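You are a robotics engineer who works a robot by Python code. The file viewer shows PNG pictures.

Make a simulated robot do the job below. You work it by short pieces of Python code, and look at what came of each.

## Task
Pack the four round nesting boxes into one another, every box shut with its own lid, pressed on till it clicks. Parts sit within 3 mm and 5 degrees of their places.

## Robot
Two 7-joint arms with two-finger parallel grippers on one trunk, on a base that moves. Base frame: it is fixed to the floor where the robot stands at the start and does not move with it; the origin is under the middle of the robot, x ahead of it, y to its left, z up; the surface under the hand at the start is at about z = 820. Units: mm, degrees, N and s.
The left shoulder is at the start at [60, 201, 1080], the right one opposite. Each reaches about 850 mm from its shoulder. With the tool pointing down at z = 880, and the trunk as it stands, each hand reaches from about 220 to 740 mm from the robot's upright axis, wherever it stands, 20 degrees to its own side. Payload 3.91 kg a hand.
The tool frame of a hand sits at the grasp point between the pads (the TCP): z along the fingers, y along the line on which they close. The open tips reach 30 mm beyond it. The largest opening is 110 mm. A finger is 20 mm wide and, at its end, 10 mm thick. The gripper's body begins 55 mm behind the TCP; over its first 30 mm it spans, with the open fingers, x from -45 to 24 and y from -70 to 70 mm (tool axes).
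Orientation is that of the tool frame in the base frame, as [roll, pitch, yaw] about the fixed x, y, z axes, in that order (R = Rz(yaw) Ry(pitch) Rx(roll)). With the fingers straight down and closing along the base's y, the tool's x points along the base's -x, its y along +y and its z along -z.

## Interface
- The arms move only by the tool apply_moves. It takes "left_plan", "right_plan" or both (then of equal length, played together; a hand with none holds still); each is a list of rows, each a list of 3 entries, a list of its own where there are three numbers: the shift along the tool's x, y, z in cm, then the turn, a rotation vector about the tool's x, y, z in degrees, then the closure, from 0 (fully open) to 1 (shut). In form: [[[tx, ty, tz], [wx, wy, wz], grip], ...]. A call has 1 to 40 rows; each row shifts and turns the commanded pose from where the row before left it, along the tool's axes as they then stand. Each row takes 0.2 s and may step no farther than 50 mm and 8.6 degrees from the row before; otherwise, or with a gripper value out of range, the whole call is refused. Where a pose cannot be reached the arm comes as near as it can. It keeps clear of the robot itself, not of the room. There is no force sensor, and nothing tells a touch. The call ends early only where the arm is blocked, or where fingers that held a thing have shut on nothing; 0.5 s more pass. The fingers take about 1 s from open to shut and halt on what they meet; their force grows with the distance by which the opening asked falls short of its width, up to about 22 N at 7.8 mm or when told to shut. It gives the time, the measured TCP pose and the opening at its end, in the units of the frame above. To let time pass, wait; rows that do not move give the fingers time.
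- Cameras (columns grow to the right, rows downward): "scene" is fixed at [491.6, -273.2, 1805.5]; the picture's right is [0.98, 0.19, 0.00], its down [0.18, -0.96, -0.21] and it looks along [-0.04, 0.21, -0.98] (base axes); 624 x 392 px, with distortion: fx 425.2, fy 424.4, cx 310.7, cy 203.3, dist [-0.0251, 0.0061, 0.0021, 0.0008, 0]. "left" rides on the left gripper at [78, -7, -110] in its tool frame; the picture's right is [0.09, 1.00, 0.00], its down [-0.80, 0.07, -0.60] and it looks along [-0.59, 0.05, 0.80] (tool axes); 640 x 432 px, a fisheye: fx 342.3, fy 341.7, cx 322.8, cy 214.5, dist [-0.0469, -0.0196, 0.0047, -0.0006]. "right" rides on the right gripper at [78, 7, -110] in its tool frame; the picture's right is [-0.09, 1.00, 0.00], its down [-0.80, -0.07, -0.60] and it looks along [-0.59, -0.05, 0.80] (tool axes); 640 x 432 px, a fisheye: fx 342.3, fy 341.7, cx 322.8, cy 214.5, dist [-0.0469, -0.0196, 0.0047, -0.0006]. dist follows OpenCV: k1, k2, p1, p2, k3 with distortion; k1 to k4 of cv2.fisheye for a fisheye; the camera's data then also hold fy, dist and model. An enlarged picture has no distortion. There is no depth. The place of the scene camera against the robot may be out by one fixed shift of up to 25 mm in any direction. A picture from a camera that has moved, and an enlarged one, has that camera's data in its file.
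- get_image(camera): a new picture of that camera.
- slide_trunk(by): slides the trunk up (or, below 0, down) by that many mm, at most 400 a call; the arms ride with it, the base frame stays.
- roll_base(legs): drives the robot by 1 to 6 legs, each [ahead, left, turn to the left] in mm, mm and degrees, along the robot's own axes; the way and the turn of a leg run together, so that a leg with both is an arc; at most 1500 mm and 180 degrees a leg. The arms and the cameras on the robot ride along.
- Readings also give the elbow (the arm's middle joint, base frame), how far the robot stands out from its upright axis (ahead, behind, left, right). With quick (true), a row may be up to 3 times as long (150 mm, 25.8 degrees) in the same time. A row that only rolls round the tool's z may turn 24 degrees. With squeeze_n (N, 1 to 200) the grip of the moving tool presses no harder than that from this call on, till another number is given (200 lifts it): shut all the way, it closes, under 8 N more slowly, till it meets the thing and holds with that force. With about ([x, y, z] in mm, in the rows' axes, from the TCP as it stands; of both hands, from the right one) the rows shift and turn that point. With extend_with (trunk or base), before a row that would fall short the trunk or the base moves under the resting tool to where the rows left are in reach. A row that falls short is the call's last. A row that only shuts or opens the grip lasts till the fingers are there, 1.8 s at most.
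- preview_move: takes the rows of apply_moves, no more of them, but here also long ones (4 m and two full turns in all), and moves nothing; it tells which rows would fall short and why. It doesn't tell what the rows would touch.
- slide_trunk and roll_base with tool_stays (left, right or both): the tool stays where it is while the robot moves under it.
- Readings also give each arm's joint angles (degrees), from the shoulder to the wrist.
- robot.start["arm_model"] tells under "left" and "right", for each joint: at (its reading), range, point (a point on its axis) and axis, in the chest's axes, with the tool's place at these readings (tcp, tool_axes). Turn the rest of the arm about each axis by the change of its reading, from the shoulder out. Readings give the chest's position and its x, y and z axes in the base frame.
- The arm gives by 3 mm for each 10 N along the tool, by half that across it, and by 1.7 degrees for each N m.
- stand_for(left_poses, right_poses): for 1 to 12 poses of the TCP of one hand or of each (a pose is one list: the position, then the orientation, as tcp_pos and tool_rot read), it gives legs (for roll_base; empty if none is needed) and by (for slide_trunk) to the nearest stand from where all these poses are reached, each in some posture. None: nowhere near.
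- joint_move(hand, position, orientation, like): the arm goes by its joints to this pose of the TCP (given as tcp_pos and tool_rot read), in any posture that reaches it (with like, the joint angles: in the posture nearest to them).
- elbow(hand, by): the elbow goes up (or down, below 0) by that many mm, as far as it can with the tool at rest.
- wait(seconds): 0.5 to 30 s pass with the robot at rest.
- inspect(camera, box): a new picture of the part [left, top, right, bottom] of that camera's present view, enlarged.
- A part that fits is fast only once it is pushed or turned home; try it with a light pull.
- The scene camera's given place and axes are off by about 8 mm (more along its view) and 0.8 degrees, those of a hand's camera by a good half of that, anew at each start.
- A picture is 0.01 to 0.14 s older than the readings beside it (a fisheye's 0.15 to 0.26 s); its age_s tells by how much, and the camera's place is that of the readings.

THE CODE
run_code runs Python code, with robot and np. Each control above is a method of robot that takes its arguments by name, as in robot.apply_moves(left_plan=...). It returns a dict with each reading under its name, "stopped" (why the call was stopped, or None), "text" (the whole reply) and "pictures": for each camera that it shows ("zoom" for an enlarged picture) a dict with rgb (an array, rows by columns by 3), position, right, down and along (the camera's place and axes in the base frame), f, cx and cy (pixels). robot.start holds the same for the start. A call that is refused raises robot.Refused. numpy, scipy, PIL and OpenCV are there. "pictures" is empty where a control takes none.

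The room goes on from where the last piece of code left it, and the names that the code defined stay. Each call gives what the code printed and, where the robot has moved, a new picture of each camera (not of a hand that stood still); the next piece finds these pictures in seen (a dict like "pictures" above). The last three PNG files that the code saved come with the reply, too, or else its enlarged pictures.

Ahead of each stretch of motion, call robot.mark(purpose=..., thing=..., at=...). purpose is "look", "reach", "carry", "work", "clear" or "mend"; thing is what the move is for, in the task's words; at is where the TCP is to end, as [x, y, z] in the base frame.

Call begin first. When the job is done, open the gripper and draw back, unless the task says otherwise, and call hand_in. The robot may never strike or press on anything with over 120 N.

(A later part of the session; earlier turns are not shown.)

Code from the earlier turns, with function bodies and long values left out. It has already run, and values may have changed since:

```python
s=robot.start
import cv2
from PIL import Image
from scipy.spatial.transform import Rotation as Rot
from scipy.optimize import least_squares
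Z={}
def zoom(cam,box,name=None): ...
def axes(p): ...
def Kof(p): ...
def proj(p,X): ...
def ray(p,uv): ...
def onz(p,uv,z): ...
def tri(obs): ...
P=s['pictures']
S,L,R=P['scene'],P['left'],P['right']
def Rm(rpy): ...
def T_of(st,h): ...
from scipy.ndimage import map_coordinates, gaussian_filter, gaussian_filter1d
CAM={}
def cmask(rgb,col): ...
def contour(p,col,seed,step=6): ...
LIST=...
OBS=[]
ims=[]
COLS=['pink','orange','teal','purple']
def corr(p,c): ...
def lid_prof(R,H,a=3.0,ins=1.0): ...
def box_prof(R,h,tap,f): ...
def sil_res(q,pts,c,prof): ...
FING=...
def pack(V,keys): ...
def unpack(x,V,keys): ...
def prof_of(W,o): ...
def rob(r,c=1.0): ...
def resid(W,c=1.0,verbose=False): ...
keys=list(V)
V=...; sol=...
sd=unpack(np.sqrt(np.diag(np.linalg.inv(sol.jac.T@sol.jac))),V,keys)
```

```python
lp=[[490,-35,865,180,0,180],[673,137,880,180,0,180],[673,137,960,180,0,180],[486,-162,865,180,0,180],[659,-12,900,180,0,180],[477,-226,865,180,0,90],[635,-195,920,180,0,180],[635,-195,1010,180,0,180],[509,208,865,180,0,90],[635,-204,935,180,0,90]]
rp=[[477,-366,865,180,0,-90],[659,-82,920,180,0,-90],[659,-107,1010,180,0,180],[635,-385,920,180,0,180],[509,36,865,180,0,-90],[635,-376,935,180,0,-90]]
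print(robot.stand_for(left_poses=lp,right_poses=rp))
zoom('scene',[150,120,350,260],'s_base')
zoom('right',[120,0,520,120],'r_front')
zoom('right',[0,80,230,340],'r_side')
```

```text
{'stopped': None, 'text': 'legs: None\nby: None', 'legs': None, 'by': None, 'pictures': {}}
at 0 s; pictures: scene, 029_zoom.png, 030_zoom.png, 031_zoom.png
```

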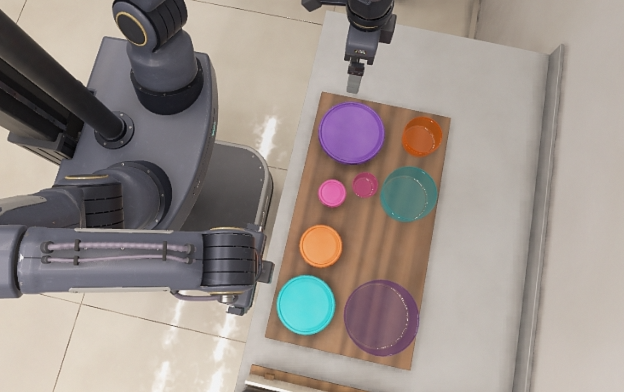

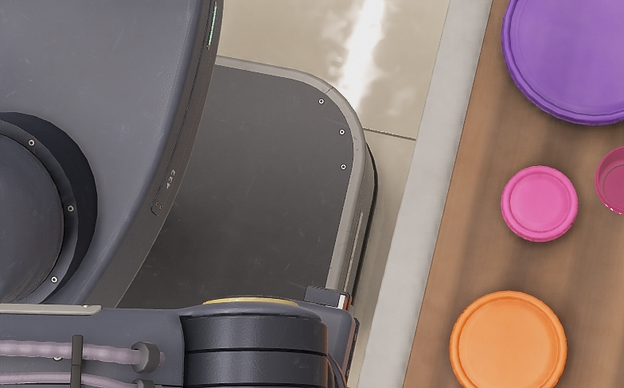

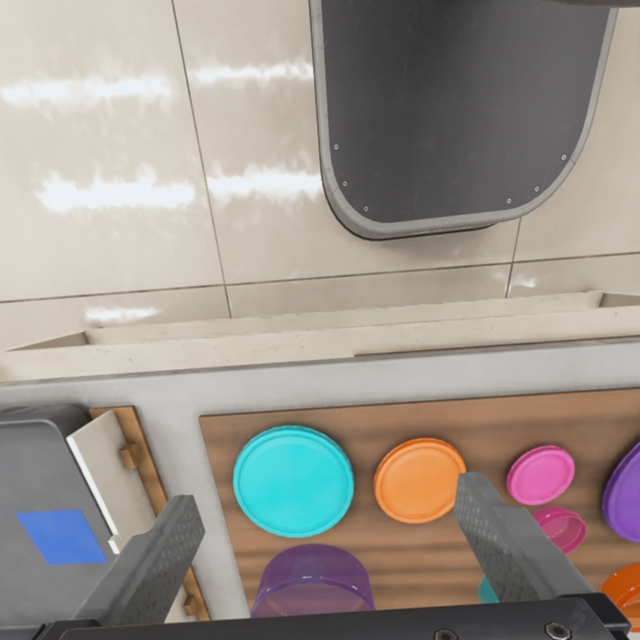

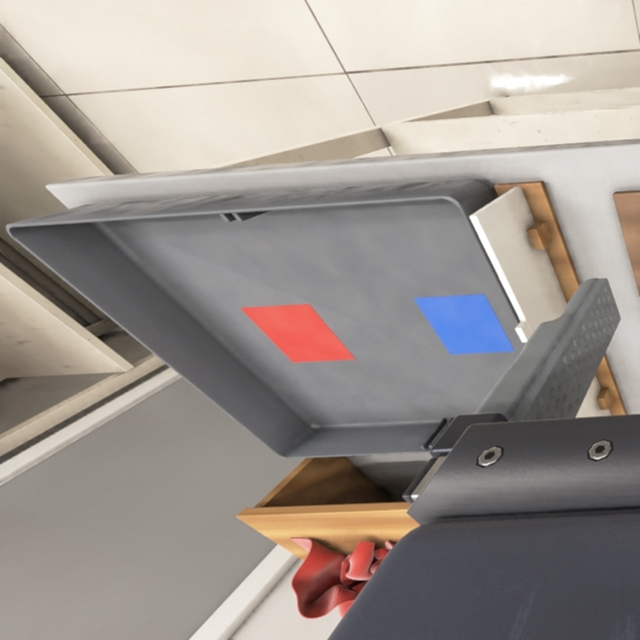

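```python
AM=s['arm_model']
def fk(h,q,allpts=False):
    m=AM[h]; Rr=np.eye(3); t=np.zeros(3); pts=[]
    for i in range(7):
        a=np.array(m['axis'][i]);a=a/np.linalg.norm(a); p=np.array(m['point'][i]); pts.append(Rr@p+t)
        Ri=Rot.from_rotvec(a*np.radians(q[i]-m['at'][i])).as_matrix()
        t=t+Rr@(p-Ri@p); Rr=Rr@Ri
    out=(Rr@np.array(m['tcp'])+t, Rr@np.array(m['tool_axes']).T)
    return out+(np.array(pts),) if allpts else out
def ik(h,pos,Rt,chest,q0=None):
    m=AM[h]; q0=np.array(m['at'] if q0 is None else q0,float); rg=np.array(m['range'])
    def f(q):
        p,Rr=fk(h,q); return np.r_[p+chest-pos,200*Rot.from_matrix(Rr@Rt.T).as_rotvec(),0.01*(q-q0)]
    so=least_squares(f,np.clip(q0,rg[:,0]+.1,rg[:,1]-.1),bounds=(rg[:,0],rg[:,1])); return so.x,np.linalg.norm(so.fun[:6])
for ch in ([25,-150,1079],):
    for h,ps in (('left',lp),('right',rp)):
        for p in ps:
            q,e=ik(h,np.array(p[:3]),Rm(p[3:]),np.array(ch)); print(h,p,np.round(q),round(e,1))
print(robot.stand_for(left_poses=lp)['text']);print(robot.stand_for(right_poses=rp)['text'])
print(robot.stand_for(left_poses=lp[5:],right_poses=rp)['text']);print(robot.stand_for(left_poses=lp[:5])['text'])
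Sc,Lc,Rc=corr(S,V['scene']),corr(L,V['left']),corr(R,V['right'])
rf=corr(Z['r_front'],V['right']); sb=corr(Z['s_base'],V['scene']); lpz=corr(Z['l_purple'],V['left']); rs=corr(Z['r_side'],V['right'])
print('base screw',tri([(rf,(509,201)),(sb,(343,167))]),tri([(rf,(366,208)),(lpz,(506,282))]))
print('base front',onz(rf,[(400,238),(480,228)],60),onz(sb,[(372,230)],60))
print('table edge',onz(rf,[(100,376),(500,347)],825),onz(sb,[(440,30),(365,350)],825))
for z in (50,150,250): print('stretcher',z,onz(rf,[(90,329),(600,290)],z))
print('leg top',onz(rf,[(5,350)],740))
print('wood corner',tri([(rs,(542,182)),(lpz,(55,311)),(Sc,(252,364))]))
print('board corner',tri([(rs,(613,193)),(lpz,(134,341)),(Sc,(265,338))]))
print('cream top corner',tri([(rs,(517,186)),(lpz,(30,310))]))
print('cream clip',tri([(rs,(520,332)),(lpz,(15,440))]))
```

```text
left [490, -35, 865, 180, 0, 180] [-14.  48.  -4. 101. -28.  39.  34.] 0.0
left [673, 137, 880, 180, 0, 180] [  8.  64.   1.  47. -23.  68.   1.] 0.0
left [673, 137, 960, 180, 0, 180] [  5.  58.   1.  44. -22.  77.   0.] 0.0
left [486, -162, 865, 180, 0, 180] [-28.  57.  -2.  91. -24.  44.  45.] 0.0
left [659, -12, 900, 180, 0, 180] [ -6.  64.   1.  54. -23.  66.  17.] 0.0
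left [477, -226, 865, 180, 0, 90] [-21.  64.  18.  84. -43.  53. -26.] 0.0
left [635, -195, 920, 180, 0, 180] [-23.  74.   2.  42. -21.  74.  32.] 0.0
left [635, -195, 1010, 180, 0, 180] [-26.  69.   3.  35. -20.  85.  31.] 0.0
left [509, 208, 865, 180, 0, 90] [ 31.  42.  16.  92. -41.  49. -81.] 0.0
left [635, -204, 935, 180, 0, 90] [-21.  74.  13.  40. -32.  78. -54.] 0.0
right [477, -366, 865, 180, 0, -90] [ 11.  41.  11. 105. -43.  41. -58.] 0.0
right [659, -82, 920, 180, 0, -90] [-24.  84.   6.  23. -24.  83. -60.] 0.0
right [659, -107, 1010, 180, 0, 180] [-26.  76.  -2.  20. -16.  92.  26.] 0.0
right [635, -385, 920, 180, 0, 180] [ -0.  54.  -4.  63. -19.  63.   7.] 0.0
right [509, 36, 865, 180, 0, -90] [-35.  78.  12.  55. -31.  64. -33.] 0.0
right [635, -376, 935, 180, 0, -90] [  6.  54.  11.  63. -31.  68. -76.] 0.0
legs: [[0.0, 0.0, -60.0]]
by: 0.0
legs: [[0.0, -75.0, 0.0], [0.0, 0.0, 30.0]]
by: 0.0
legs: None
by: None
legs: [[0.0, 0.0, -30.0]]
by: 0.0
base screw (array([236.34, 103.58, 264.86]), [array([ 0.9, -1.2]), array([0.9, 1.1])]) (array([ 224.35, -161.44,  253.54]), [array([-0.2,  0.9]), array([ 0. , -0.9])])
base front [[270.5  -65.09  60.  ]
 [269.13 120.62  60.  ]] [[269.32  65.93  60.  ]]
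table edge [[ 355.14 -464.37  825.  ]
 [ 364.24  -93.06  825.  ]] [[ 374.4   109.33  825.  ]
 [ 368.11 -183.49  825.  ]]
stretcher 50 [[ 385.65 -889.6    50.  ]
 [ 419.53  450.1    50.  ]]
stretcher 150 [[ 376.82 -833.55  150.  ]
 [ 407.75  389.67  150.  ]]
stretcher 250 [[ 367.98 -777.49  250.  ]
 [ 395.97  329.25  250.  ]]
leg top [[ 335.73 -606.41  740.  ]]
wood corner (array([ 384.39, -444.34,  826.36]), [array([-0.3, -0.4]), array([1.8, 2.2]), array([-0.5, -0.2])])
board corner (array([ 400.97, -384.7 ,  825.63]), [array([-1.2,  0.6]), array([1.8, 1.3]), array([-0.5, -0.4])])
cream top corner (array([ 384.78, -466.57,  828.68]), [array([ 0.1, -0.8]), array([-0. ,  0.8])])
cream clip (array([ 488.2 , -473.06,  910.41]), [array([ 0.4, -1.2]), array([-0.8,  0.9])])
at 0 s; pictures: scene
```

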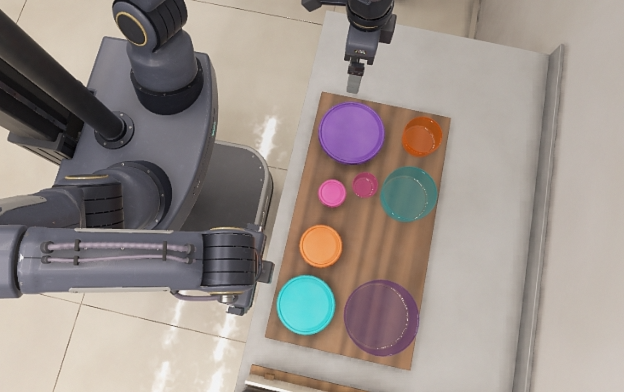

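```python
def C(k): return corr(Z[k],V[CAM[k]])
for k in Z: CAM[k]={'s':'scene','l':'left','r':'right'}[k[0]]
print('pink ring',tri([(C('s_pink'),(417,173)),(C('l_pink'),(414,499))]))
print('orange ring',tri([(C('s_or'),(262,238)),(C('l_orbox'),(318,284))]))
print('far-left corner',tri([(C('s_or'),(511,60)),(C('l_orbox'),(608,550))]))
print('near-left corner',tri([(C('s1'),(150,5)),(C('r_purple'),(603,121)),(Lc,(388,8))]))
print('near-right corner',tri([(C('s_tlid'),(76,379)),(C('r_front'),(199,416)),(C('l_teal_lid'),(167,424))]))
print('far-right corner',tri([(C('s2'),(459,376)),(C('l_purple'),(298,608))]))
a=zoom('right',[468,128,528,188],'r_pinklid'); b=zoom('left',[150,28,210,88],'l_pinklid')
Image.fromarray(np.hstack([a['rgb'],b['rgb']])).save('a.png')
a=Z['l_purple']['rgb'][340:520,160:440];Image.fromarray(cv2.resize(a,None,fx=4,fy=4,interpolation=cv2.INTER_CUBIC)).save('b.png')
```

```text
pink ring (array([561.43,  -3.09, 832.62]), [array([ 0.9, -0.2]), array([-0.3, -0.7])])
orange ring (array([673.25, 137.56, 835.89]), [array([-3.6,  2.5]), array([3.3, 4.8])])
far-left corner (array([745.  , 214.11, 836.65]), [array([-0.1,  0.1]), array([0.1, 0.1])])
near-left corner (array([417.72, 223.09, 827.7 ]), [array([0.6, 0.3]), array([-0.8,  1.3]), array([ 0.3, -0.8])])
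near-right corner (array([ 400.23, -383.47,  826.38]), [array([-1.5, -2.2]), array([-1. ,  0.4]), array([1.6, 1.1])])
far-right corner (array([ 724.14, -389.82,  851.94]), [array([-1.5,  0.3]), array([0.6, 0.7])])
at 0 s; pictures: a.png, b.png
```

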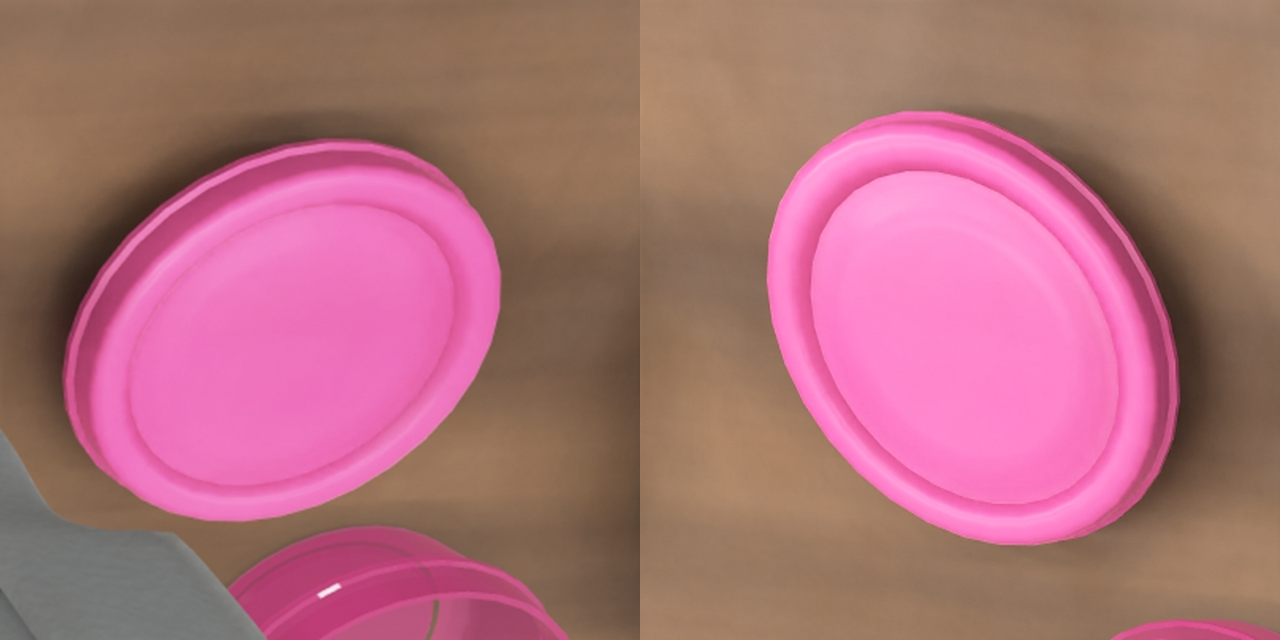

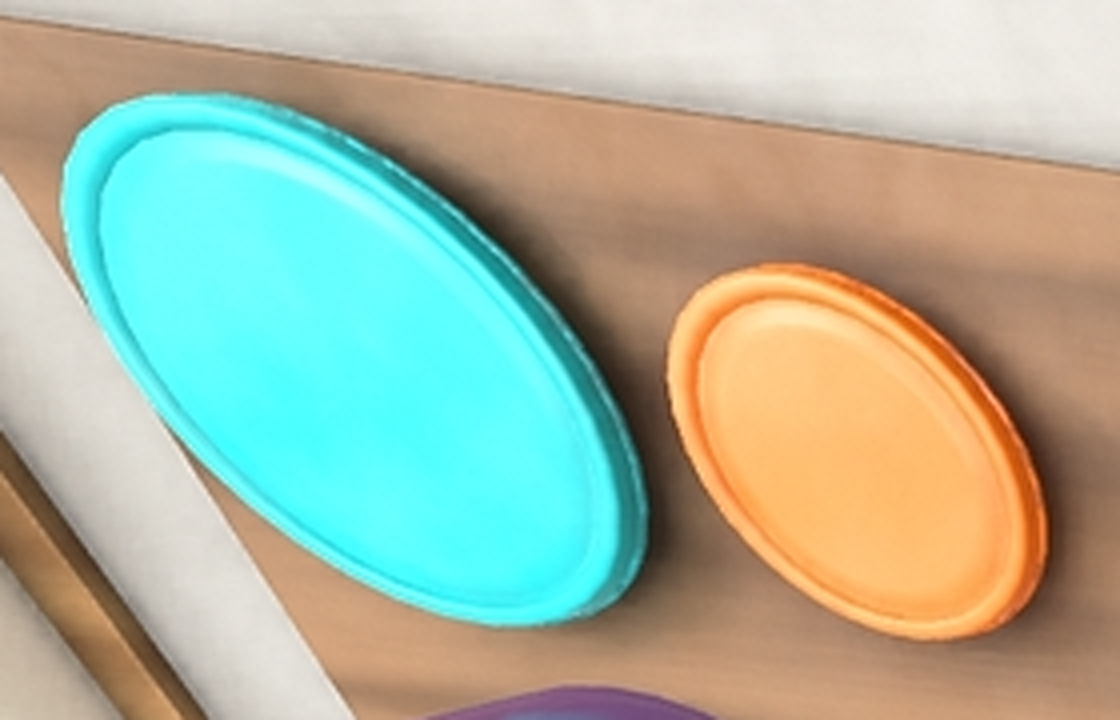

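```python
Z['l_full0']=L;Z['r_full0']=R;Z['s_full0']=S
for k in Z: CAM[k]={'s':'scene','l':'left','r':'right'}[k[0]]
PTS=[('cFL','s_or',(511,60),1.5),('cFL','l_orbox',(608,550),1.5),('cNL','s1',(150,5),1),('cNL','r_purple',(603,121),1),('cNL','l_full0',(388,8),.7),
('cNR','s_tlid',(76,379),1.5),('cNR','r_front',(199,416),.8),('cNR','l_teal_lid',(167,424),1),('cFR','s2',(459,376),1),
('pink_box','s_pink',(417,173),3),('pink_box','l_pink',(414,499),2),('orange_box','s_or',(262,238),5),('orange_box','l_orbox',(318,284),5)]
V.update(cFL=np.array([745,214.]),cNL=np.array([417,223.]),cNR=np.array([400,-383.]),cFR=np.array([730,-390.]),lz=np.array([0.]),z0=np.array([826.]),box=np.array([0.03,8.]))
for c in COLS: V[c+'_box']=V[c+'_box']+np.array([0,0,0,8])
def resid(W,c=1.0,verbose=False):
    out=[];cache={}
    def cq(k):
        if k not in cache: cache[k]=corr(Z[k],W[CAM[k]])
        return cache[k]
    for ob in OBS:
        q=cq(ob['k']); v=W[ob['obj']]
        r=sil_res(q,ob['pts'],[v[0],v[1],W['z0'][0]+(W['lz'][0] if ob['obj'].endswith('lid') else 0)],prof_of(W,ob['obj']))
        if verbose: print(ob['k'],ob['obj'],len(r),'%.2f %.2f'%(np.median(r),np.median(abs(r))))
        out.append(rob(r,c)/0.3*np.sqrt(12/len(r)))
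    for n,k,uv,sg in PTS:
        r=proj(cq(k),[W[n][0],W[n][1],W['z0'][0]+(1 if 'box' in n else 0)])[0]-uv
        if verbose: print(n,k,r)
        out.append(r/sg)
    for k,h,(sx,sy),uv in FING:
        t,Rr=T_of(s,h); q=cq(k)
        r=proj(q,t+Rr@np.array([sx*W['fw'][0],sy*55,30]))[0]-uv
        if verbose: print(k,r)
        out.append(r/4)
    out+= [W['scene'][:3]/15,W['scene'][3:]/0.8,W['left'][:3]/4,W['left'][3:]/0.5,W['right'][:3]/4,W['right'][3:]/0.5,(W['lid'][1:]-3)/1]
    return np.concatenate(out)
keys=list(V)
for c in (10,2,0.6):
    sol=least_squares(lambda x:resid(unpack(x,V,keys),c),pack(V,keys),x_scale='jac',max_nfev=40); V=unpack(sol.x,V,keys)
sd=unpack(np.sqrt(np.diag(np.linalg.inv(sol.jac.T@sol.jac))),V,keys)
resid(V,verbose=True)
for k in V: print(k,V[k],sd[k])
```

```text
r_teal_lid teal_lid 215 -0.05 0.11
r_or_pink orange_lid 86 0.00 0.05
r_f2 pink_lid 119 0.01 0.06
r_f2 pink_box 59 -0.01 0.10
l_pink pink_lid 100 -0.02 0.05
l_pink pink_box 79 -0.00 0.23
l_purple_lid purple_lid 232 -0.00 0.10
l_or_teal teal_box 76 0.12 0.20
l_orbox orange_box 190 0.07 0.12
s_pink pink_lid 102 0.01 0.05
s_pink pink_box 94 0.04 0.23
s_or orange_box 147 -0.05 0.11
s_teal teal_box 156 -0.12 0.18
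r_purple purple_lid 156 0.00 0.10
s_plid purple_lid 171 -0.03 0.12
s_olid orange_lid 151 -0.01 0.06
s_tlid teal_lid 159 -0.03 0.12
s_purple purple_box 148 -0.19 0.22
r_purplebox purple_box 123 0.08 0.11
r_orbox orange_box 86 -0.04 0.09
l_olid orange_lid 147 -0.01 0.07
l_purple teal_lid 96 0.10 0.15
l_purple purple_box 98 0.06 0.29
cFL s_or [ 0.21 -0.08]
cFL l_orbox [-0.06 -0.21]
cNL s1 [ 0.65 -0.69]
cNL r_purple [-0.75 -0.72]
cNL l_full0 [0.63 0.11]
cNR s_tlid [ 0.28 -2.01]
cNR r_front [-1.04  0.91]
cNR l_teal_lid [-0.54 -0.13]
cFR s2 [-0. -0.]
pink_box s_pink [0.35 1.12]
pink_box l_pink [ 0.6  -1.33]
orange_box s_or [-2.87  5.43]
orange_box l_orbox [0.97 5.15]
l_f1 [ 0.08 -0.03]
l_f1 [0.36 3.19]
l_f2 [-0.09 -0.13]
l_f2 [-0.24 -1.  ]
r_f1 [-0.24  0.89]
r_f1 [0.46 0.08]
r_f2 [-0.62 -0.43]
r_f2 [ 0.19 -2.36]
scene [-17.61  -9.45  -8.28  -0.49   0.2   -0.27] [2.22 1.76 0.83 0.1  0.13 0.08]
left [ 0.77  4.59  7.55 -0.3  -0.25 -0.04] [0.3  0.36 0.47 0.1  0.08 0.05]
right [-0.4  -0.75 -0.07 -0.1   0.05  0.11] [0.28 0.32 0.49 0.08 0.06 0.07]
z0 [823.55] [0.84]
lid [9.95 2.52] [0.43 0.64]
box [0.03 8.55] [0.   0.76]
fw [9.48] [0.16]
pink_lid [483.11 -33.97  32.99] [0.48 0.22 0.07]
orange_lid [ 479.94 -161.32   49.08] [0.47 0.26 0.08]
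teal_lid [ 471.54 -296.74   65.1 ] [0.53 0.37 0.1 ]
purple_lid [501.94 123.97  80.88] [0.59 0.3  0.1 ]
pink_box [555.16  -1.64  29.1   32.7 ] [0.52 0.29 0.1  0.46]
orange_box [668.1  140.18  45.18  48.35] [0.7  0.46 0.12 0.45]
teal_box [654.   -10.03  61.59  64.19] [0.58 0.42 0.13 0.59]
purple_box [ 631.61 -290.25   77.59   80.46] [0.61 0.46 0.13 0.55]
cFL [740.   218.63] [0.98 0.68]
cNL [409.79 226.35] [0.73 0.68]
cNR [ 394.6  -384.53] [0.68 0.65]
cFR [ 726.46 -392.03] [1.22 1.1 ]
lz [13.8] [0.47]
at 0 s; pictures: none, as the robot has not moved
```

```python
for h,ps in (('left',lp),('right',rp)):
    print(h,[ (round(ik(h,np.array(p[:3])-[4,0,0],Rm(p[3:]),np.array([52,-120,1079]))[0][3])) for p in ps])
robot.mark(purpose='reach',thing='pink lid',at=[531,33,1147])
st=robot.roll_base(legs=[[50,-120,0]])
print(st['text'])
```

```text
left [106, 61, 58, 94, 63, 86, 49, 43, 101, 47]
right [112, 47, 45, 72, 70, 72]
t: 1.9
left_tcp_pos: [530.0, 28.9, 1146.2]
left_tool_rot: [-180.0, -0.1, 179.8]
left_grip_width: 110.0
left_joint angles: [-16.4, 23.9, 2.8, 79.0, -20.2, 84.3, 22.3]
left_elbow: [240.4, 149.6, 1382.6]
right_tcp_pos: [417.6, -373.8, 1093.3]
right_tool_rot: [179.9, -0.1, 179.8]
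right_grip_width: 110.0
right_joint angles: [-10.3, 2.9, -5.2, 108.5, -20.8, 71.7, 12.2]
right_elbow: [129.0, -435.4, 1399.1]
trunk travel left (down, up): [-524.0, 66.0]
robot x, y, heading: [48.5, -121.1, -0.4]
stands out: [529.0, 287.0, 343.0, 381.0]
chest position: [51.3, -121.5, 1080.6]
chest axes: [[1.0, -0.0031, -0.0015], [0.0031, 1.0, 0.0002], [0.0015, -0.0002, 1.0]]
at 2 s; pictures: scene, right, left
```

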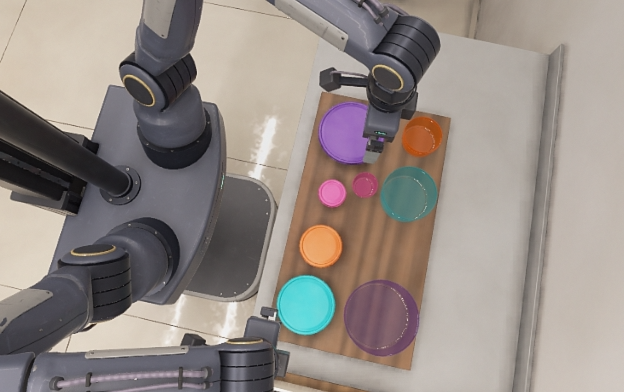

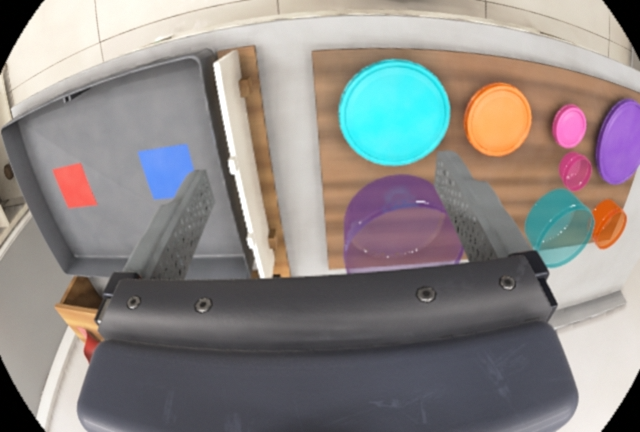

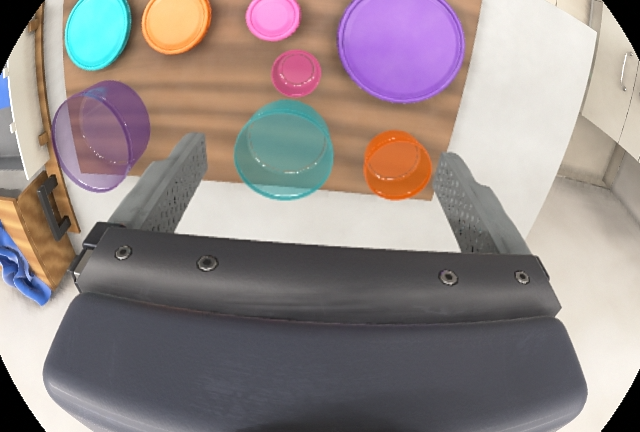

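```python
for h in ('left','right'):
    t,Rr=T_of(st,h);p=seen[h]
    print(h,Rr.T@(p['position']-t),np.round(axes(p)@Rr,4).tolist(),p['position']-P[h]['position'],np.degrees(Rot.from_matrix(axes(p).T@axes(P[h])).as_rotvec()))
VIEW={k:('v0'+CAM[k][0] if CAM[k]!='scene' else None) for k in Z}
def obj_pts(o,W=None,c=None):
    W=W or V; pr=prof_of(W,o); th=np.linspace(0,2*np.pi,48,endpoint=False)
    if c is None: c=[W[o][0],W[o][1],W['z0'][0]+(W['lz'][0] if o.endswith('lid') else 0)]
    return np.concatenate([np.c_[c[0]+r*np.cos(th),c[1]+r*np.sin(th),np.full(48,c[2]+z)] for r,z in pr])
def zoom_at(cam,X,name=None,m=8,view=None):
    p=robot.get_image(camera=cam)['pictures'][cam]; uv=proj(corr(p,V[cam]),X); H,W=p['rgb'].shape[:2]
    b=[max(0,uv[:,0].min()-m),max(0,uv[:,1].min()-m),min(W,uv[:,0].max()+m),min(H,uv[:,1].max()+m)]
    z=zoom(cam,[int(x) for x in b],name)
    if name: CAM[name]=cam; VIEW[name]=view
    return z
def addobs(cam,o,view,tol=2.5):
    k=cam[0]+'_'+view+'_'+o; X=obj_pts(o); z=zoom_at(cam,X,k,view=view)
    if view not in V: V[view]=np.zeros(6)
    q=corr(z,V[cam]); pts=contour(z,o.split('_')[0],proj(q,X.mean(0))[0],step=5)
    r=sil_res(q,pts,[V[o][0],V[o][1],V['z0'][0]+(V['lz'][0] if o.endswith('lid') else 0)],prof_of(V,o))
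    print(k,round(z['f']),len(pts),(abs(r)<tol).sum(),np.percentile(r,[10,50,90]))
    OBS.append(dict(k=k,obj=o,pts=pts[abs(r)<tol]))
V['v0l']=np.zeros(6);V['v0r']=np.zeros(6)
for o in ['pink_box','teal_box','orange_box','purple_box','purple_lid','pink_lid']:
    try: addobs('left',o,'v1l',4)
    except Exception as e: print(o,e)
for o in ['teal_lid','orange_lid','pink_lid','purple_box','teal_box','pink_box']:
    try: addobs('right',o,'v1r',4)
    except Exception as e: print(o,e)
a=zoom('scene',[345,125,405,170],'s_finger'); CAM['s_finger']='scene';VIEW['s_finger']=None
Image.fromarray(cv2.resize(a['rgb'],None,fx=2,fy=2,interpolation=cv2.INTER_CUBIC)).save('a.png')
Image.fromarray(np.hstack([Z['r_v1r_pink_lid']['rgb'],Z['l_v1l_teal_box']['rgb']])).save('b.png')
Image.fromarray(cv2.resize(seen['right']['rgb'][85:205,540:640],None,fx=7,fy=7,interpolation=cv2.INTER_CUBIC)).save('c.png')
```

```text
left [  78.27   -5.67 -111.16] [[0.0901, 0.996, -0.0004], [-0.8003, 0.0721, -0.5952], [-0.5927, 0.054, 0.8036]] [  50.  -122.2   -1.5] [ 0.03 -0.01 -0.05]
right [  78.91    6.82 -108.85] [[-0.0884, 0.996, 0.0008], [-0.8012, -0.0707, -0.5941], [-0.5917, -0.0532, 0.8044]] [  50.3 -122.1   -0.9] [ 0.09  0.05 -0.32]
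l_v1l_pink_box 2388 224 224 [-1.52  0.51  2.23]
l_v1l_teal_box 1691 285 285 [-2.02 -0.12  1.27]
l_v1l_orange_box 2318 275 275 [-1.69 -0.06  1.29]
l_v1l_purple_box 802 210 210 [-2.53 -0.32  2.39]
l_v1l_purple_lid 1130 278 278 [-1.17 -0.33  0.75]
l_v1l_pink_lid 2388 241 241 [-1.4   0.13  1.25]
r_v1r_teal_lid 1425 291 291 [-1.38 -0.18  1.  ]
r_v1r_orange_lid 1537 244 244 [-1.25 -0.22  1.15]
r_v1r_pink_lid 1646 189 189 [-1.4   0.05  1.39]
r_v1r_purple_box 1410 135 135 [-0.55 -0.3   0.16]
r_v1r_teal_box 1228 195 195 [-1.38 -0.05  1.37]
r_v1r_pink_box 1860 177 177 [-1.63  0.02  1.39]
at 2 s; pictures: a.png, b.png, c.png
```

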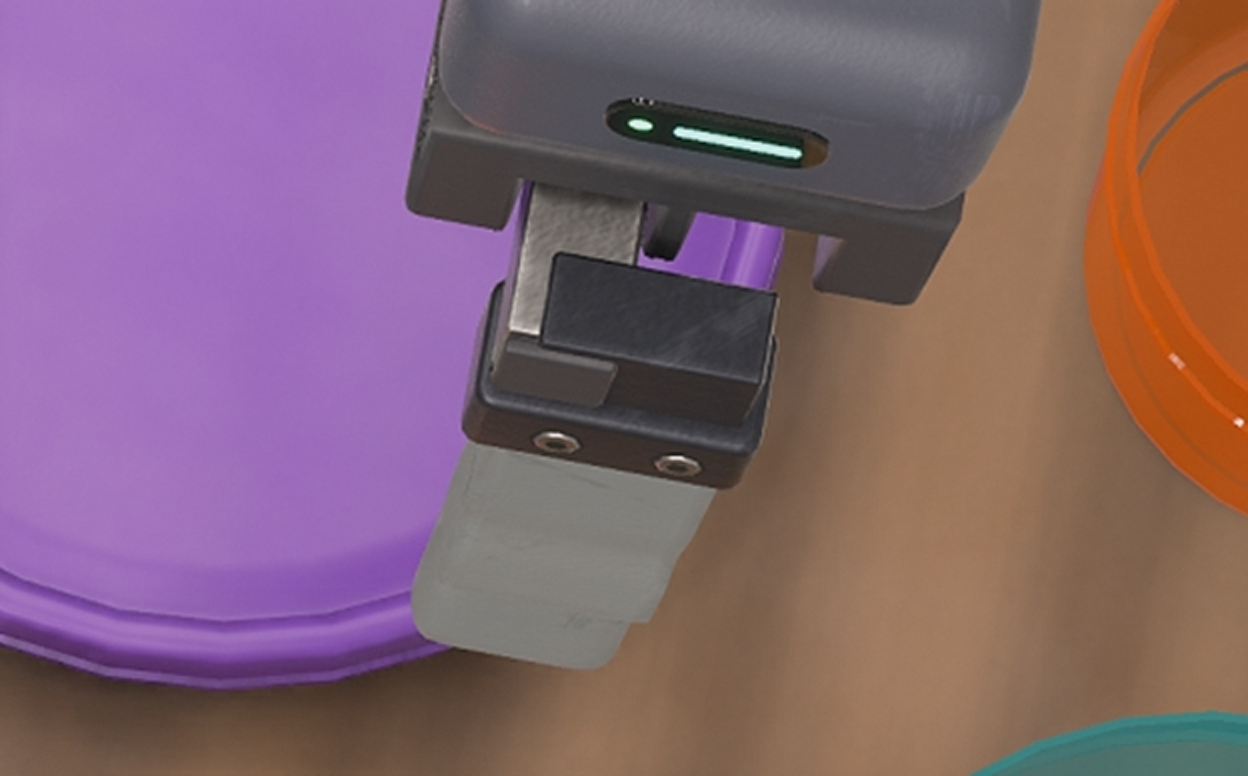

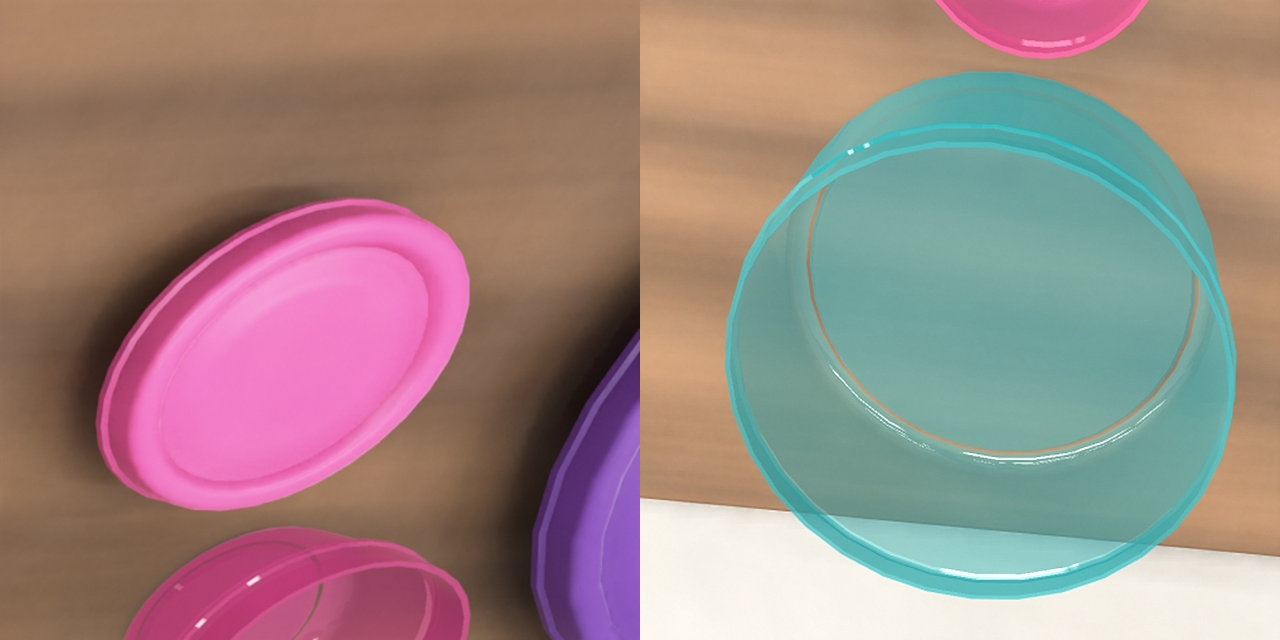

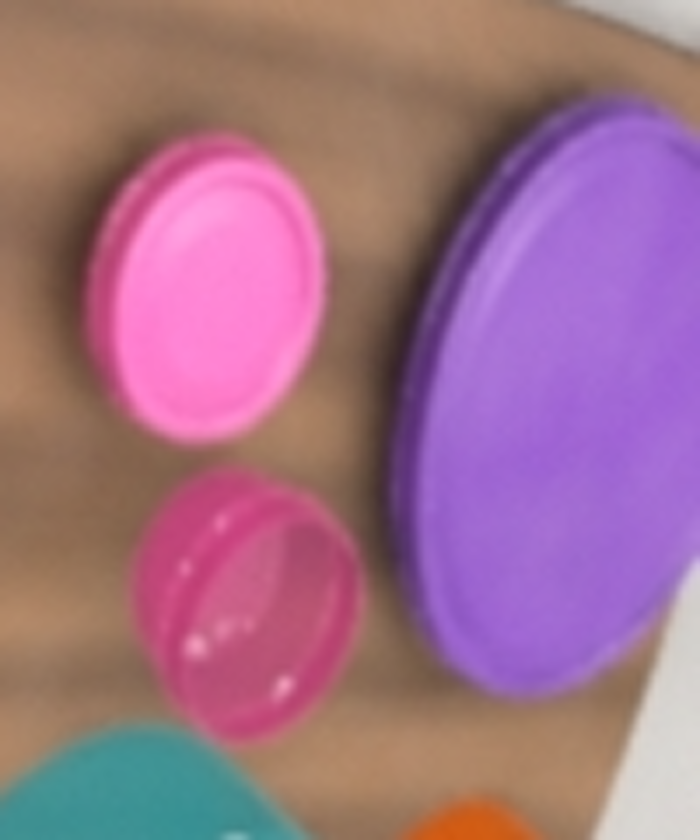

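```python
NOM={'left':dict(position=np.array([78.4,-7,-110.]),right=np.array([0.0885,0.9961,-0.001]),down=np.array([-0.8008,0.0707,-0.5946]),along=np.array([-0.5921,0.0534,0.8041])),
     'right':dict(position=np.array([78.4,7,-110.]),right=np.array([-0.0882,0.9961,0.0007]),down=np.array([-0.8009,-0.0706,-0.5946]),along=np.array([-0.5921,-0.053,0.8041]))}
def toolcam(p,h,W=None):
    q=dict(p);q.update(NOM[h]);return corr(q,(W or V)[h])
def C(k,W=None):
    W=W or V; v=VIEW.get(k)
    return corr(Z[k],W[CAM[k]]+(W[v] if v in W else 0))
def resid(W,c=1.0,verbose=False):
    out=[];cache={}
    def cq(k):
        if k not in cache: cache[k]=C(k,W)
        return cache[k]
    for ob in OBS:
        if len(ob['pts'])<5: continue
        q=cq(ob['k']); v=W[ob['obj']]
        r=sil_res(q,ob['pts'],[v[0],v[1],W['z0'][0]+(W['lz'][0] if ob['obj'].endswith('lid') else 0)],prof_of(W,ob['obj']))
        if verbose: print(ob['k'],ob['obj'],len(r),'%.2f %.2f'%(np.median(r),np.median(abs(r))))
        out.append(rob(r,c)/0.3*np.sqrt(12/len(r)))
    for n,k,uv,sg in PTS:
        r=proj(cq(k),[W[n][0],W[n][1],W['z0'][0]+(1 if 'box' in n else 0)])[0]-uv
        out.append(r/sg)
    for k,h,(sx,sy),uv in FING:
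        r=proj(toolcam(Z[k],h,W),np.array([sx*W['fw'][0],sy*55,30]))[0]-uv
        out.append(r/3)
    out+= [W['scene'][:3]/15,W['scene'][3:]/0.8,W['left'][:3]/4,W['left'][3:]/0.5,W['right'][:3]/4,W['right'][3:]/0.5,(W['lid'][1:]-3)/1]
    for k in W:
        if k[0]=='v': out+=[W[k][:3]/0.7,W[k][3:]/0.1]
    return np.concatenate(out)
def refit(cs=(2,0.6),show=True):
    global V
    keys=list(V)
    for c in cs:
        sol=least_squares(lambda x:resid(unpack(x,V,keys),c),pack(V,keys),x_scale='jac',max_nfev=15); V=unpack(sol.x,V,keys)
    sd=unpack(np.sqrt(np.diag(np.linalg.inv(sol.jac.T@sol.jac))),V,keys)
    if show:
        for k in V: print(k,V[k],sd[k])
refit()

from scipy.spatial.transform import Slerp
def down(yaw=180): return Rm([180,0,yaw])
def G(w): return float(np.clip(1-w/110,0,1))
CMD={h:[T_of(st,h)[0],T_of(st,h)[1],110.] for h in ('left','right')}
def plan(ways,v=45,acc=18,wmax=8.2,blend=25,vend=None):
    """ways: {hand:[(pos,R,width),...]} with equally many waypoints; smooth rows through them"""
    hs=list(ways); n=len(ways[hs[0]]); WP={}
    for h in hs:
        L_=[CMD[h]]
        for w in ways[h]:
            w=list(w)+[None]*(3-len(w)); L_.append([L_[-1][i] if w[i] is None else (np.array(w[i],float) if i<2 else float(w[i])) for i in range(3)])
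        WP[h]=L_
    seg=[max(max(np.linalg.norm(WP[h][i+1][0]-WP[h][i][0]),np.degrees(Rot.from_matrix(WP[h][i][1].T@WP[h][i+1][1]).magnitude())*v/wmax,0.5) for h in hs) for i in range(n)]
    S_=np.r_[0,np.cumsum(seg)]; T=S_[-1]
    u=np.linspace(0,T,2001); um=(u[1:]+u[:-1])/2
    sp=np.minimum(v,np.minimum(np.sqrt(2*acc*um),np.sqrt(2*(vend or acc)*(T-um)))); tt=np.r_[0,np.cumsum(np.diff(u)/sp)]
    N=max(1,int(np.ceil(tt[-1]))); us=np.interp(np.arange(1,N+1)*tt[-1]/N,tt,u)
    out={}
    for h in hs:
        Pp=np.array([w[0] for w in WP[h]]); sl=Slerp(S_,Rot.from_matrix([w[1] for w in WP[h]])); ww=[w[2] for w in WP[h]]; ps=[]
        for x in us:
            b=min(blend,x,T-x); xs=np.clip(x+np.linspace(-b,b,21),0,T)
            ps.append([np.array([np.interp(xs,S_,Pp[:,k]).mean() for k in range(3)]),sl(min(x,T)).as_matrix(),float(np.interp(x,S_,ww))])
        out[h]=ps
    return out
def rows_of(pl):
    kw={}
    for h,ps in pl.items():
        p,Rr,_=CMD[h]; rows=[]
        for q,Rq,w in ps:
            rows.append([(Rr.T@(q-p)/10).tolist(),np.degrees(Rot.from_matrix(Rr.T@Rq).as_rotvec()).tolist(),G(w)]); p,Rr=q,Rq
        kw[h+'_plan']=rows
    return kw
def run(pl,**k):
    global st
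    st=robot.apply_moves(**rows_of(pl),**k)
    for h in pl:
        CMD[h]=list(pl[h][-1]); t,Rr=T_of(st,h)
        print('t',st['t'],h,len(pl[h]),'cmd',CMD[h][0],'err',t-CMD[h][0],'rot err',np.degrees(Rot.from_matrix(Rr@CMD[h][1].T).as_rotvec()),'w',st[h+'_grip_width'],'/',round(CMD[h][2],1))
    if st['stopped']: print('STOPPED',st['text'])
    return st
def prev(pl): print(robot.preview_move(**rows_of(pl))['text'])
pl=plan({'left':[([V['pink_lid'][0],V['pink_lid'][1],960],down(),84),([V['pink_lid'][0],V['pink_lid'][1],905],)]})
print(len(pl['left']));prev(pl)
```

```text
scene [-18.93  -9.79  -6.04  -0.44   0.24  -0.34] [2.06 1.67 1.29 0.09 0.12 0.09]
left [ 0.22  4.83  5.66 -0.32 -0.2   0.01] [0.32 0.34 0.39 0.11 0.1  0.08]
right [ 0.21 -2.37 -0.14 -0.15  0.15  0.  ] [0.32 0.32 0.4  0.1  0.09 0.09]
z0 [824.89] [1.03]
lid [9.95 2.46] [0.38 0.58]
box [0.03 8.85] [0.   0.69]
fw [9.48] [0.12]
pink_lid [481.98 -33.26  32.91] [0.59 0.44 0.08]
orange_lid [ 478.99 -160.17   48.9 ] [0.58 0.43 0.11]
teal_lid [ 470.79 -295.05   64.84] [0.62 0.55 0.14]
purple_lid [500.63 124.31  80.68] [0.7  0.62 0.17]
pink_box [553.67  -0.86  29.07  32.6 ] [0.66 0.5  0.09 0.41]
orange_box [666.29 140.61  45.02  48.43] [0.89 0.73 0.13 0.42]
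teal_box [652.32  -9.22  61.3   64.46] [0.79 0.56 0.15 0.46]
purple_box [ 630.34 -288.54   77.37   80.18] [0.77 0.61 0.17 0.5 ]
cFL [738.04 219.06] [1.16 0.96]
cNL [408.63 226.2 ] [0.82 0.95]
cNR [ 394.2  -382.61] [0.76 0.83]
cFR [ 724.92 -389.8 ] [1.36 1.2 ]
lz [13.69] [0.43]
v0l [ 0.37 -1.08  0.83 -0.    0.03 -0.06] [0.57 0.55 0.49 0.08 0.07 0.07]
v0r [ 0.31  0.83 -0.07 -0.01 -0.02  0.07] [0.49 0.5  0.47 0.08 0.07 0.07]
v1l [-0.5  -0.09  0.24  0.05 -0.05  0.09] [0.47 0.54 0.46 0.08 0.07 0.07]
v1r [-0.14  0.35 -0.98 -0.06  0.04 -0.08] [0.57 0.53 0.51 0.08 0.08 0.07]
9
every row is in reach
at 2 s; pictures: scene
```

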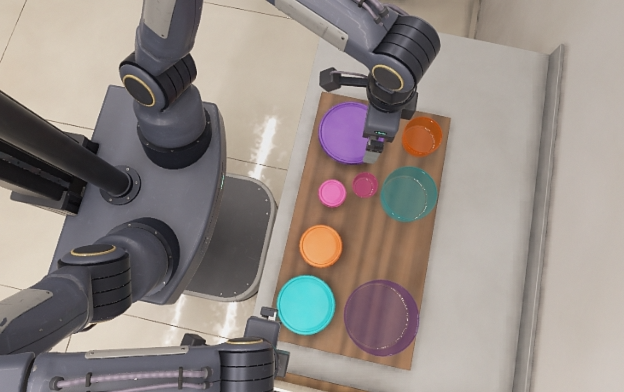

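```python
CMD['left']=[np.array([530.4,30.2,1147.]),Rm([180,0,179.85]),110.]
CMD['right']=[np.array([417.7,-374.,1093.5]),Rm([180,-0.05,179.85]),110.]
x,y=V['pink_lid'][:2]
robot.mark(purpose='reach',thing='pink lid',at=[float(x),float(y),870])
run(plan({'left':[([x,y,960],down(),84),([x,y,900],)]}))
def tcp_est(h,p=None):
    p=p or robot.get_image(camera=h)['pictures'][h]
    t,Rr=T_of(st,h); R2=axes(p).T@axes(NOM[h]); U,_,Vt=np.linalg.svd(R2+Rr); Ra=U@Vt
    t2=np.array(p['position'])-Ra@NOM[h]['position']
    print(h,'reading',t,'by cam',t2,'cmd',CMD[h][0])
    return (t+t2)/2,Ra
tcp_est('left')
for o in ['pink_lid','orange_lid','purple_lid','pink_box']:
    try: addobs('left',o,'v2l',3)
    except Exception as e: print(o,e)
```

```text
t 4.7 left 9 cmd [481.98 -33.26 900.  ] err [ 0.82 -1.64 -0.8 ] rot err [-0.   0.  -0.1] w 85.2 / 84.0
left reading [482.8 -34.9 899.2] by cam [481.84 -34.73 902.12] cmd [481.98 -33.26 900.  ]
l_v2l_pink_lid 1451 309 309 [-0.24  0.21  0.8 ]
l_v2l_orange_lid 674 232 232 [-0.4   0.36  0.91]
l_v2l_purple_lid 499 173 158 [-1.06  0.92  2.98]
l_v2l_pink_box 1928 124 124 [-1.03 -0.85  0.98]
at 5 s; pictures: scene, left, 074_zoom.png, 076_zoom.png, 078_zoom.png
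```

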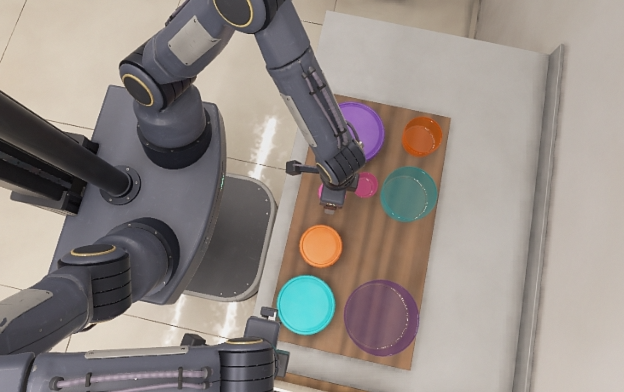

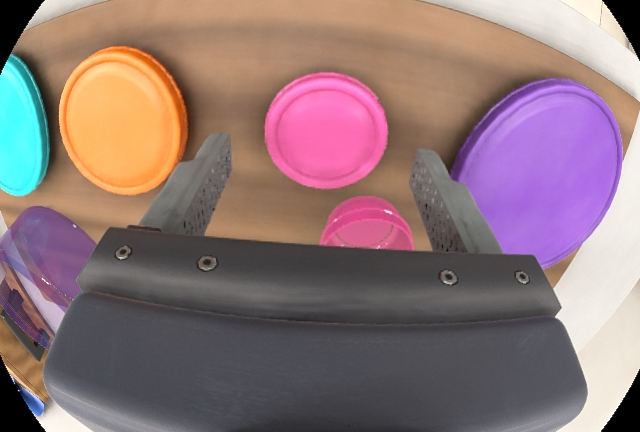

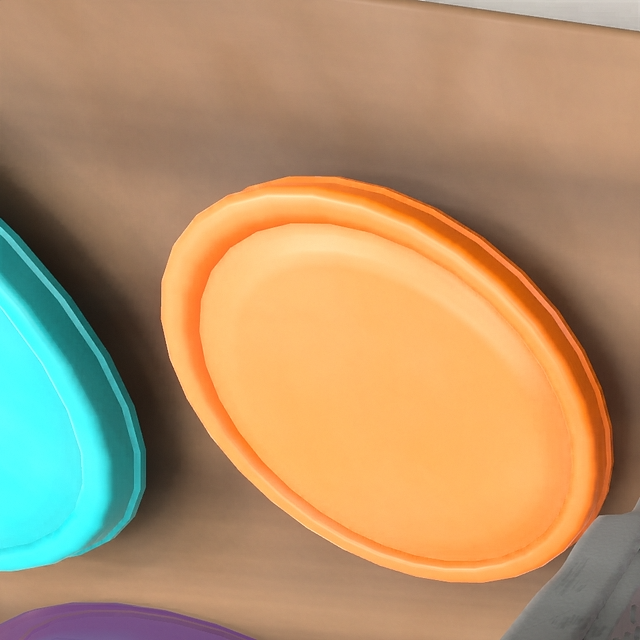

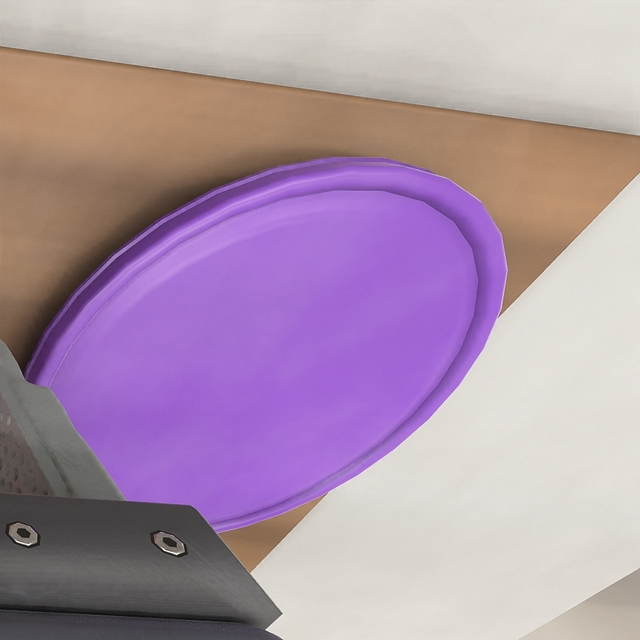

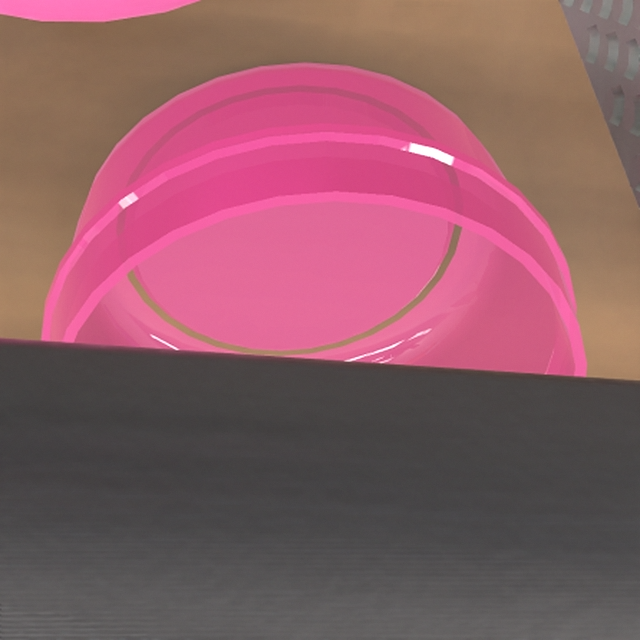

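```python
refit()
def tcp_from_view(k):
    h=CAM[k]; q=C(k); tc=toolcam(Z[k],h); Rr=axes(q).T@axes(tc); return q['position']-Rr@tc['position'],Rr
t,Rr=tcp_from_view('l_v2l_pink_lid'); print('tcp by scene fit',t,np.degrees(Rot.from_matrix(Rr@CMD['left'][1].T).as_rotvec()))
_=resid(V,verbose=True)
def overlay(k,circles,q=None,col=(0,255,0)):
    q=q or C(k); im=Z[k]['rgb'].copy(); th=np.linspace(0,2*np.pi,90)
    for (cx,cy,cz,r) in circles:
        for uv in proj(q,np.c_[cx+r*np.cos(th),cy+r*np.sin(th),np.full(90,cz)]):
            if np.all(np.abs(uv)<5000): cv2.circle(im,(int(round(uv[0])),int(round(uv[1]))),1,col,-1)
    return im
def boxc(c):
    b=V[c+'_box'];z=V['z0'][0]; return [(b[0],b[1],z+b[3],b[2]),(b[0],b[1],z+b[3],b[2]-2)]
Image.fromarray(np.hstack([overlay('l_v2l_pink_box',boxc('pink')),overlay('l_v1l_orange_box',boxc('orange'))])).save('a.png')
Image.fromarray(np.hstack([Z['l_v2l_pink_lid']['rgb'],overlay('l_v1l_pink_box',boxc('pink'))])).save('b.png')
```

```text
scene [-19.23 -10.1   -5.48  -0.45   0.25  -0.33] [2.04 1.66 1.22 0.09 0.12 0.09]
left [ 0.27  4.77  5.73 -0.34 -0.22 -0.01] [0.28 0.3  0.39 0.09 0.08 0.08]
right [ 0.28 -2.38 -0.24 -0.16  0.13  0.01] [0.32 0.31 0.4  0.1  0.09 0.09]
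z0 [825.58] [0.87]
lid [9.83 2.3 ] [0.33 0.51]
box [0.03 9.16] [0.   0.66]
fw [9.49] [0.12]
pink_lid [481.85 -33.31  32.86] [0.49 0.39 0.07]
orange_lid [ 478.82 -160.07   48.82] [0.49 0.39 0.1 ]
teal_lid [ 470.63 -294.76   64.76] [0.55 0.5  0.12]
purple_lid [500.49 124.03  80.57] [0.6  0.54 0.15]
pink_box [553.46  -0.96  29.02  32.68] [0.56 0.43 0.08 0.4 ]
orange_box [665.91 140.26  44.97  48.53] [0.77 0.64 0.12 0.41]
teal_box [651.93  -9.34  61.22  64.56] [0.67 0.5  0.13 0.44]
purple_box [ 629.93 -288.28   77.27   80.27] [0.68 0.56 0.16 0.48]
cFL [737.68 218.64] [1.02 0.85]
cNL [408.65 225.87] [0.74 0.86]
cNR [ 394.1  -382.23] [0.71 0.78]
cFR [ 724.45 -389.46] [1.27 1.16]
lz [13.8] [0.41]
v0l [ 0.13 -1.05  0.58 -0.01  0.04 -0.04] [0.51 0.53 0.45 0.07 0.06 0.06]
v0r [ 0.53  0.96 -0.18 -0.02 -0.02  0.07] [0.46 0.47 0.46 0.08 0.07 0.07]
v1l [-0.56 -0.03 -0.09  0.06 -0.05  0.11] [0.43 0.53 0.41 0.07 0.06 0.06]
v1r [ 0.12  0.4  -1.09 -0.07  0.06 -0.07] [0.54 0.52 0.5  0.08 0.07 0.07]
v2l [-0.16 -0.35  0.76  0.01 -0.04 -0.05] [0.39 0.45 0.47 0.08 0.07 0.06]
tcp by scene fit [482.05 -34.96 901.31] [-0.   -0.02 -0.15]
r_teal_lid teal_lid 215 -0.05 0.09
r_or_pink orange_lid 86 0.02 0.06
r_f2 pink_lid 119 -0.01 0.05
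r_f2 pink_box 59 -0.06 0.08
l_pink pink_lid 100 -0.03 0.06
l_pink pink_box 79 0.07 0.25
l_purple_lid purple_lid 232 0.00 0.09
l_or_teal teal_box 76 0.11 0.19
l_orbox orange_box 190 0.08 0.12
s_pink pink_lid 102 -0.00 0.06
s_pink pink_box 94 -0.04 0.19
s_or orange_box 147 -0.06 0.12
s_teal teal_box 156 -0.12 0.20
r_purple purple_lid 156 0.02 0.11
s_plid purple_lid 171 -0.07 0.14
s_olid orange_lid 151 0.01 0.06
s_tlid teal_lid 159 0.02 0.11
s_purple purple_box 148 -0.26 0.26
r_purplebox purple_box 123 0.03 0.07
r_orbox orange_box 86 -0.05 0.10
l_olid orange_lid 147 0.01 0.07
l_purple teal_lid 96 0.14 0.20
l_purple purple_box 98 -0.03 0.30
l_v1l_pink_box pink_box 224 0.14 0.24
l_v1l_teal_box teal_box 285 -0.12 0.19
l_v1l_orange_box orange_box 275 0.00 0.15
l_v1l_purple_box purple_box 210 0.15 0.25
l_v1l_purple_lid purple_lid 278 0.01 0.09
l_v1l_pink_lid pink_lid 241 0.02 0.05
r_v1r_teal_lid teal_lid 291 -0.05 0.13
r_v1r_orange_lid orange_lid 244 -0.01 0.08
r_v1r_pink_lid pink_lid 189 -0.01 0.08
r_v1r_purple_box purple_box 135 0.08 0.18
r_v1r_teal_box teal_box 195 0.06 0.14
r_v1r_pink_box pink_box 177 -0.00 0.15
l_v2l_pink_lid pink_lid 309 0.00 0.05
l_v2l_orange_lid orange_lid 232 -0.06 0.08
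l_v2l_purple_lid purple_lid 158 0.01 0.10
l_v2l_pink_box pink_box 124 -0.06 0.16
at 5 s; pictures: a.png, b.png
```

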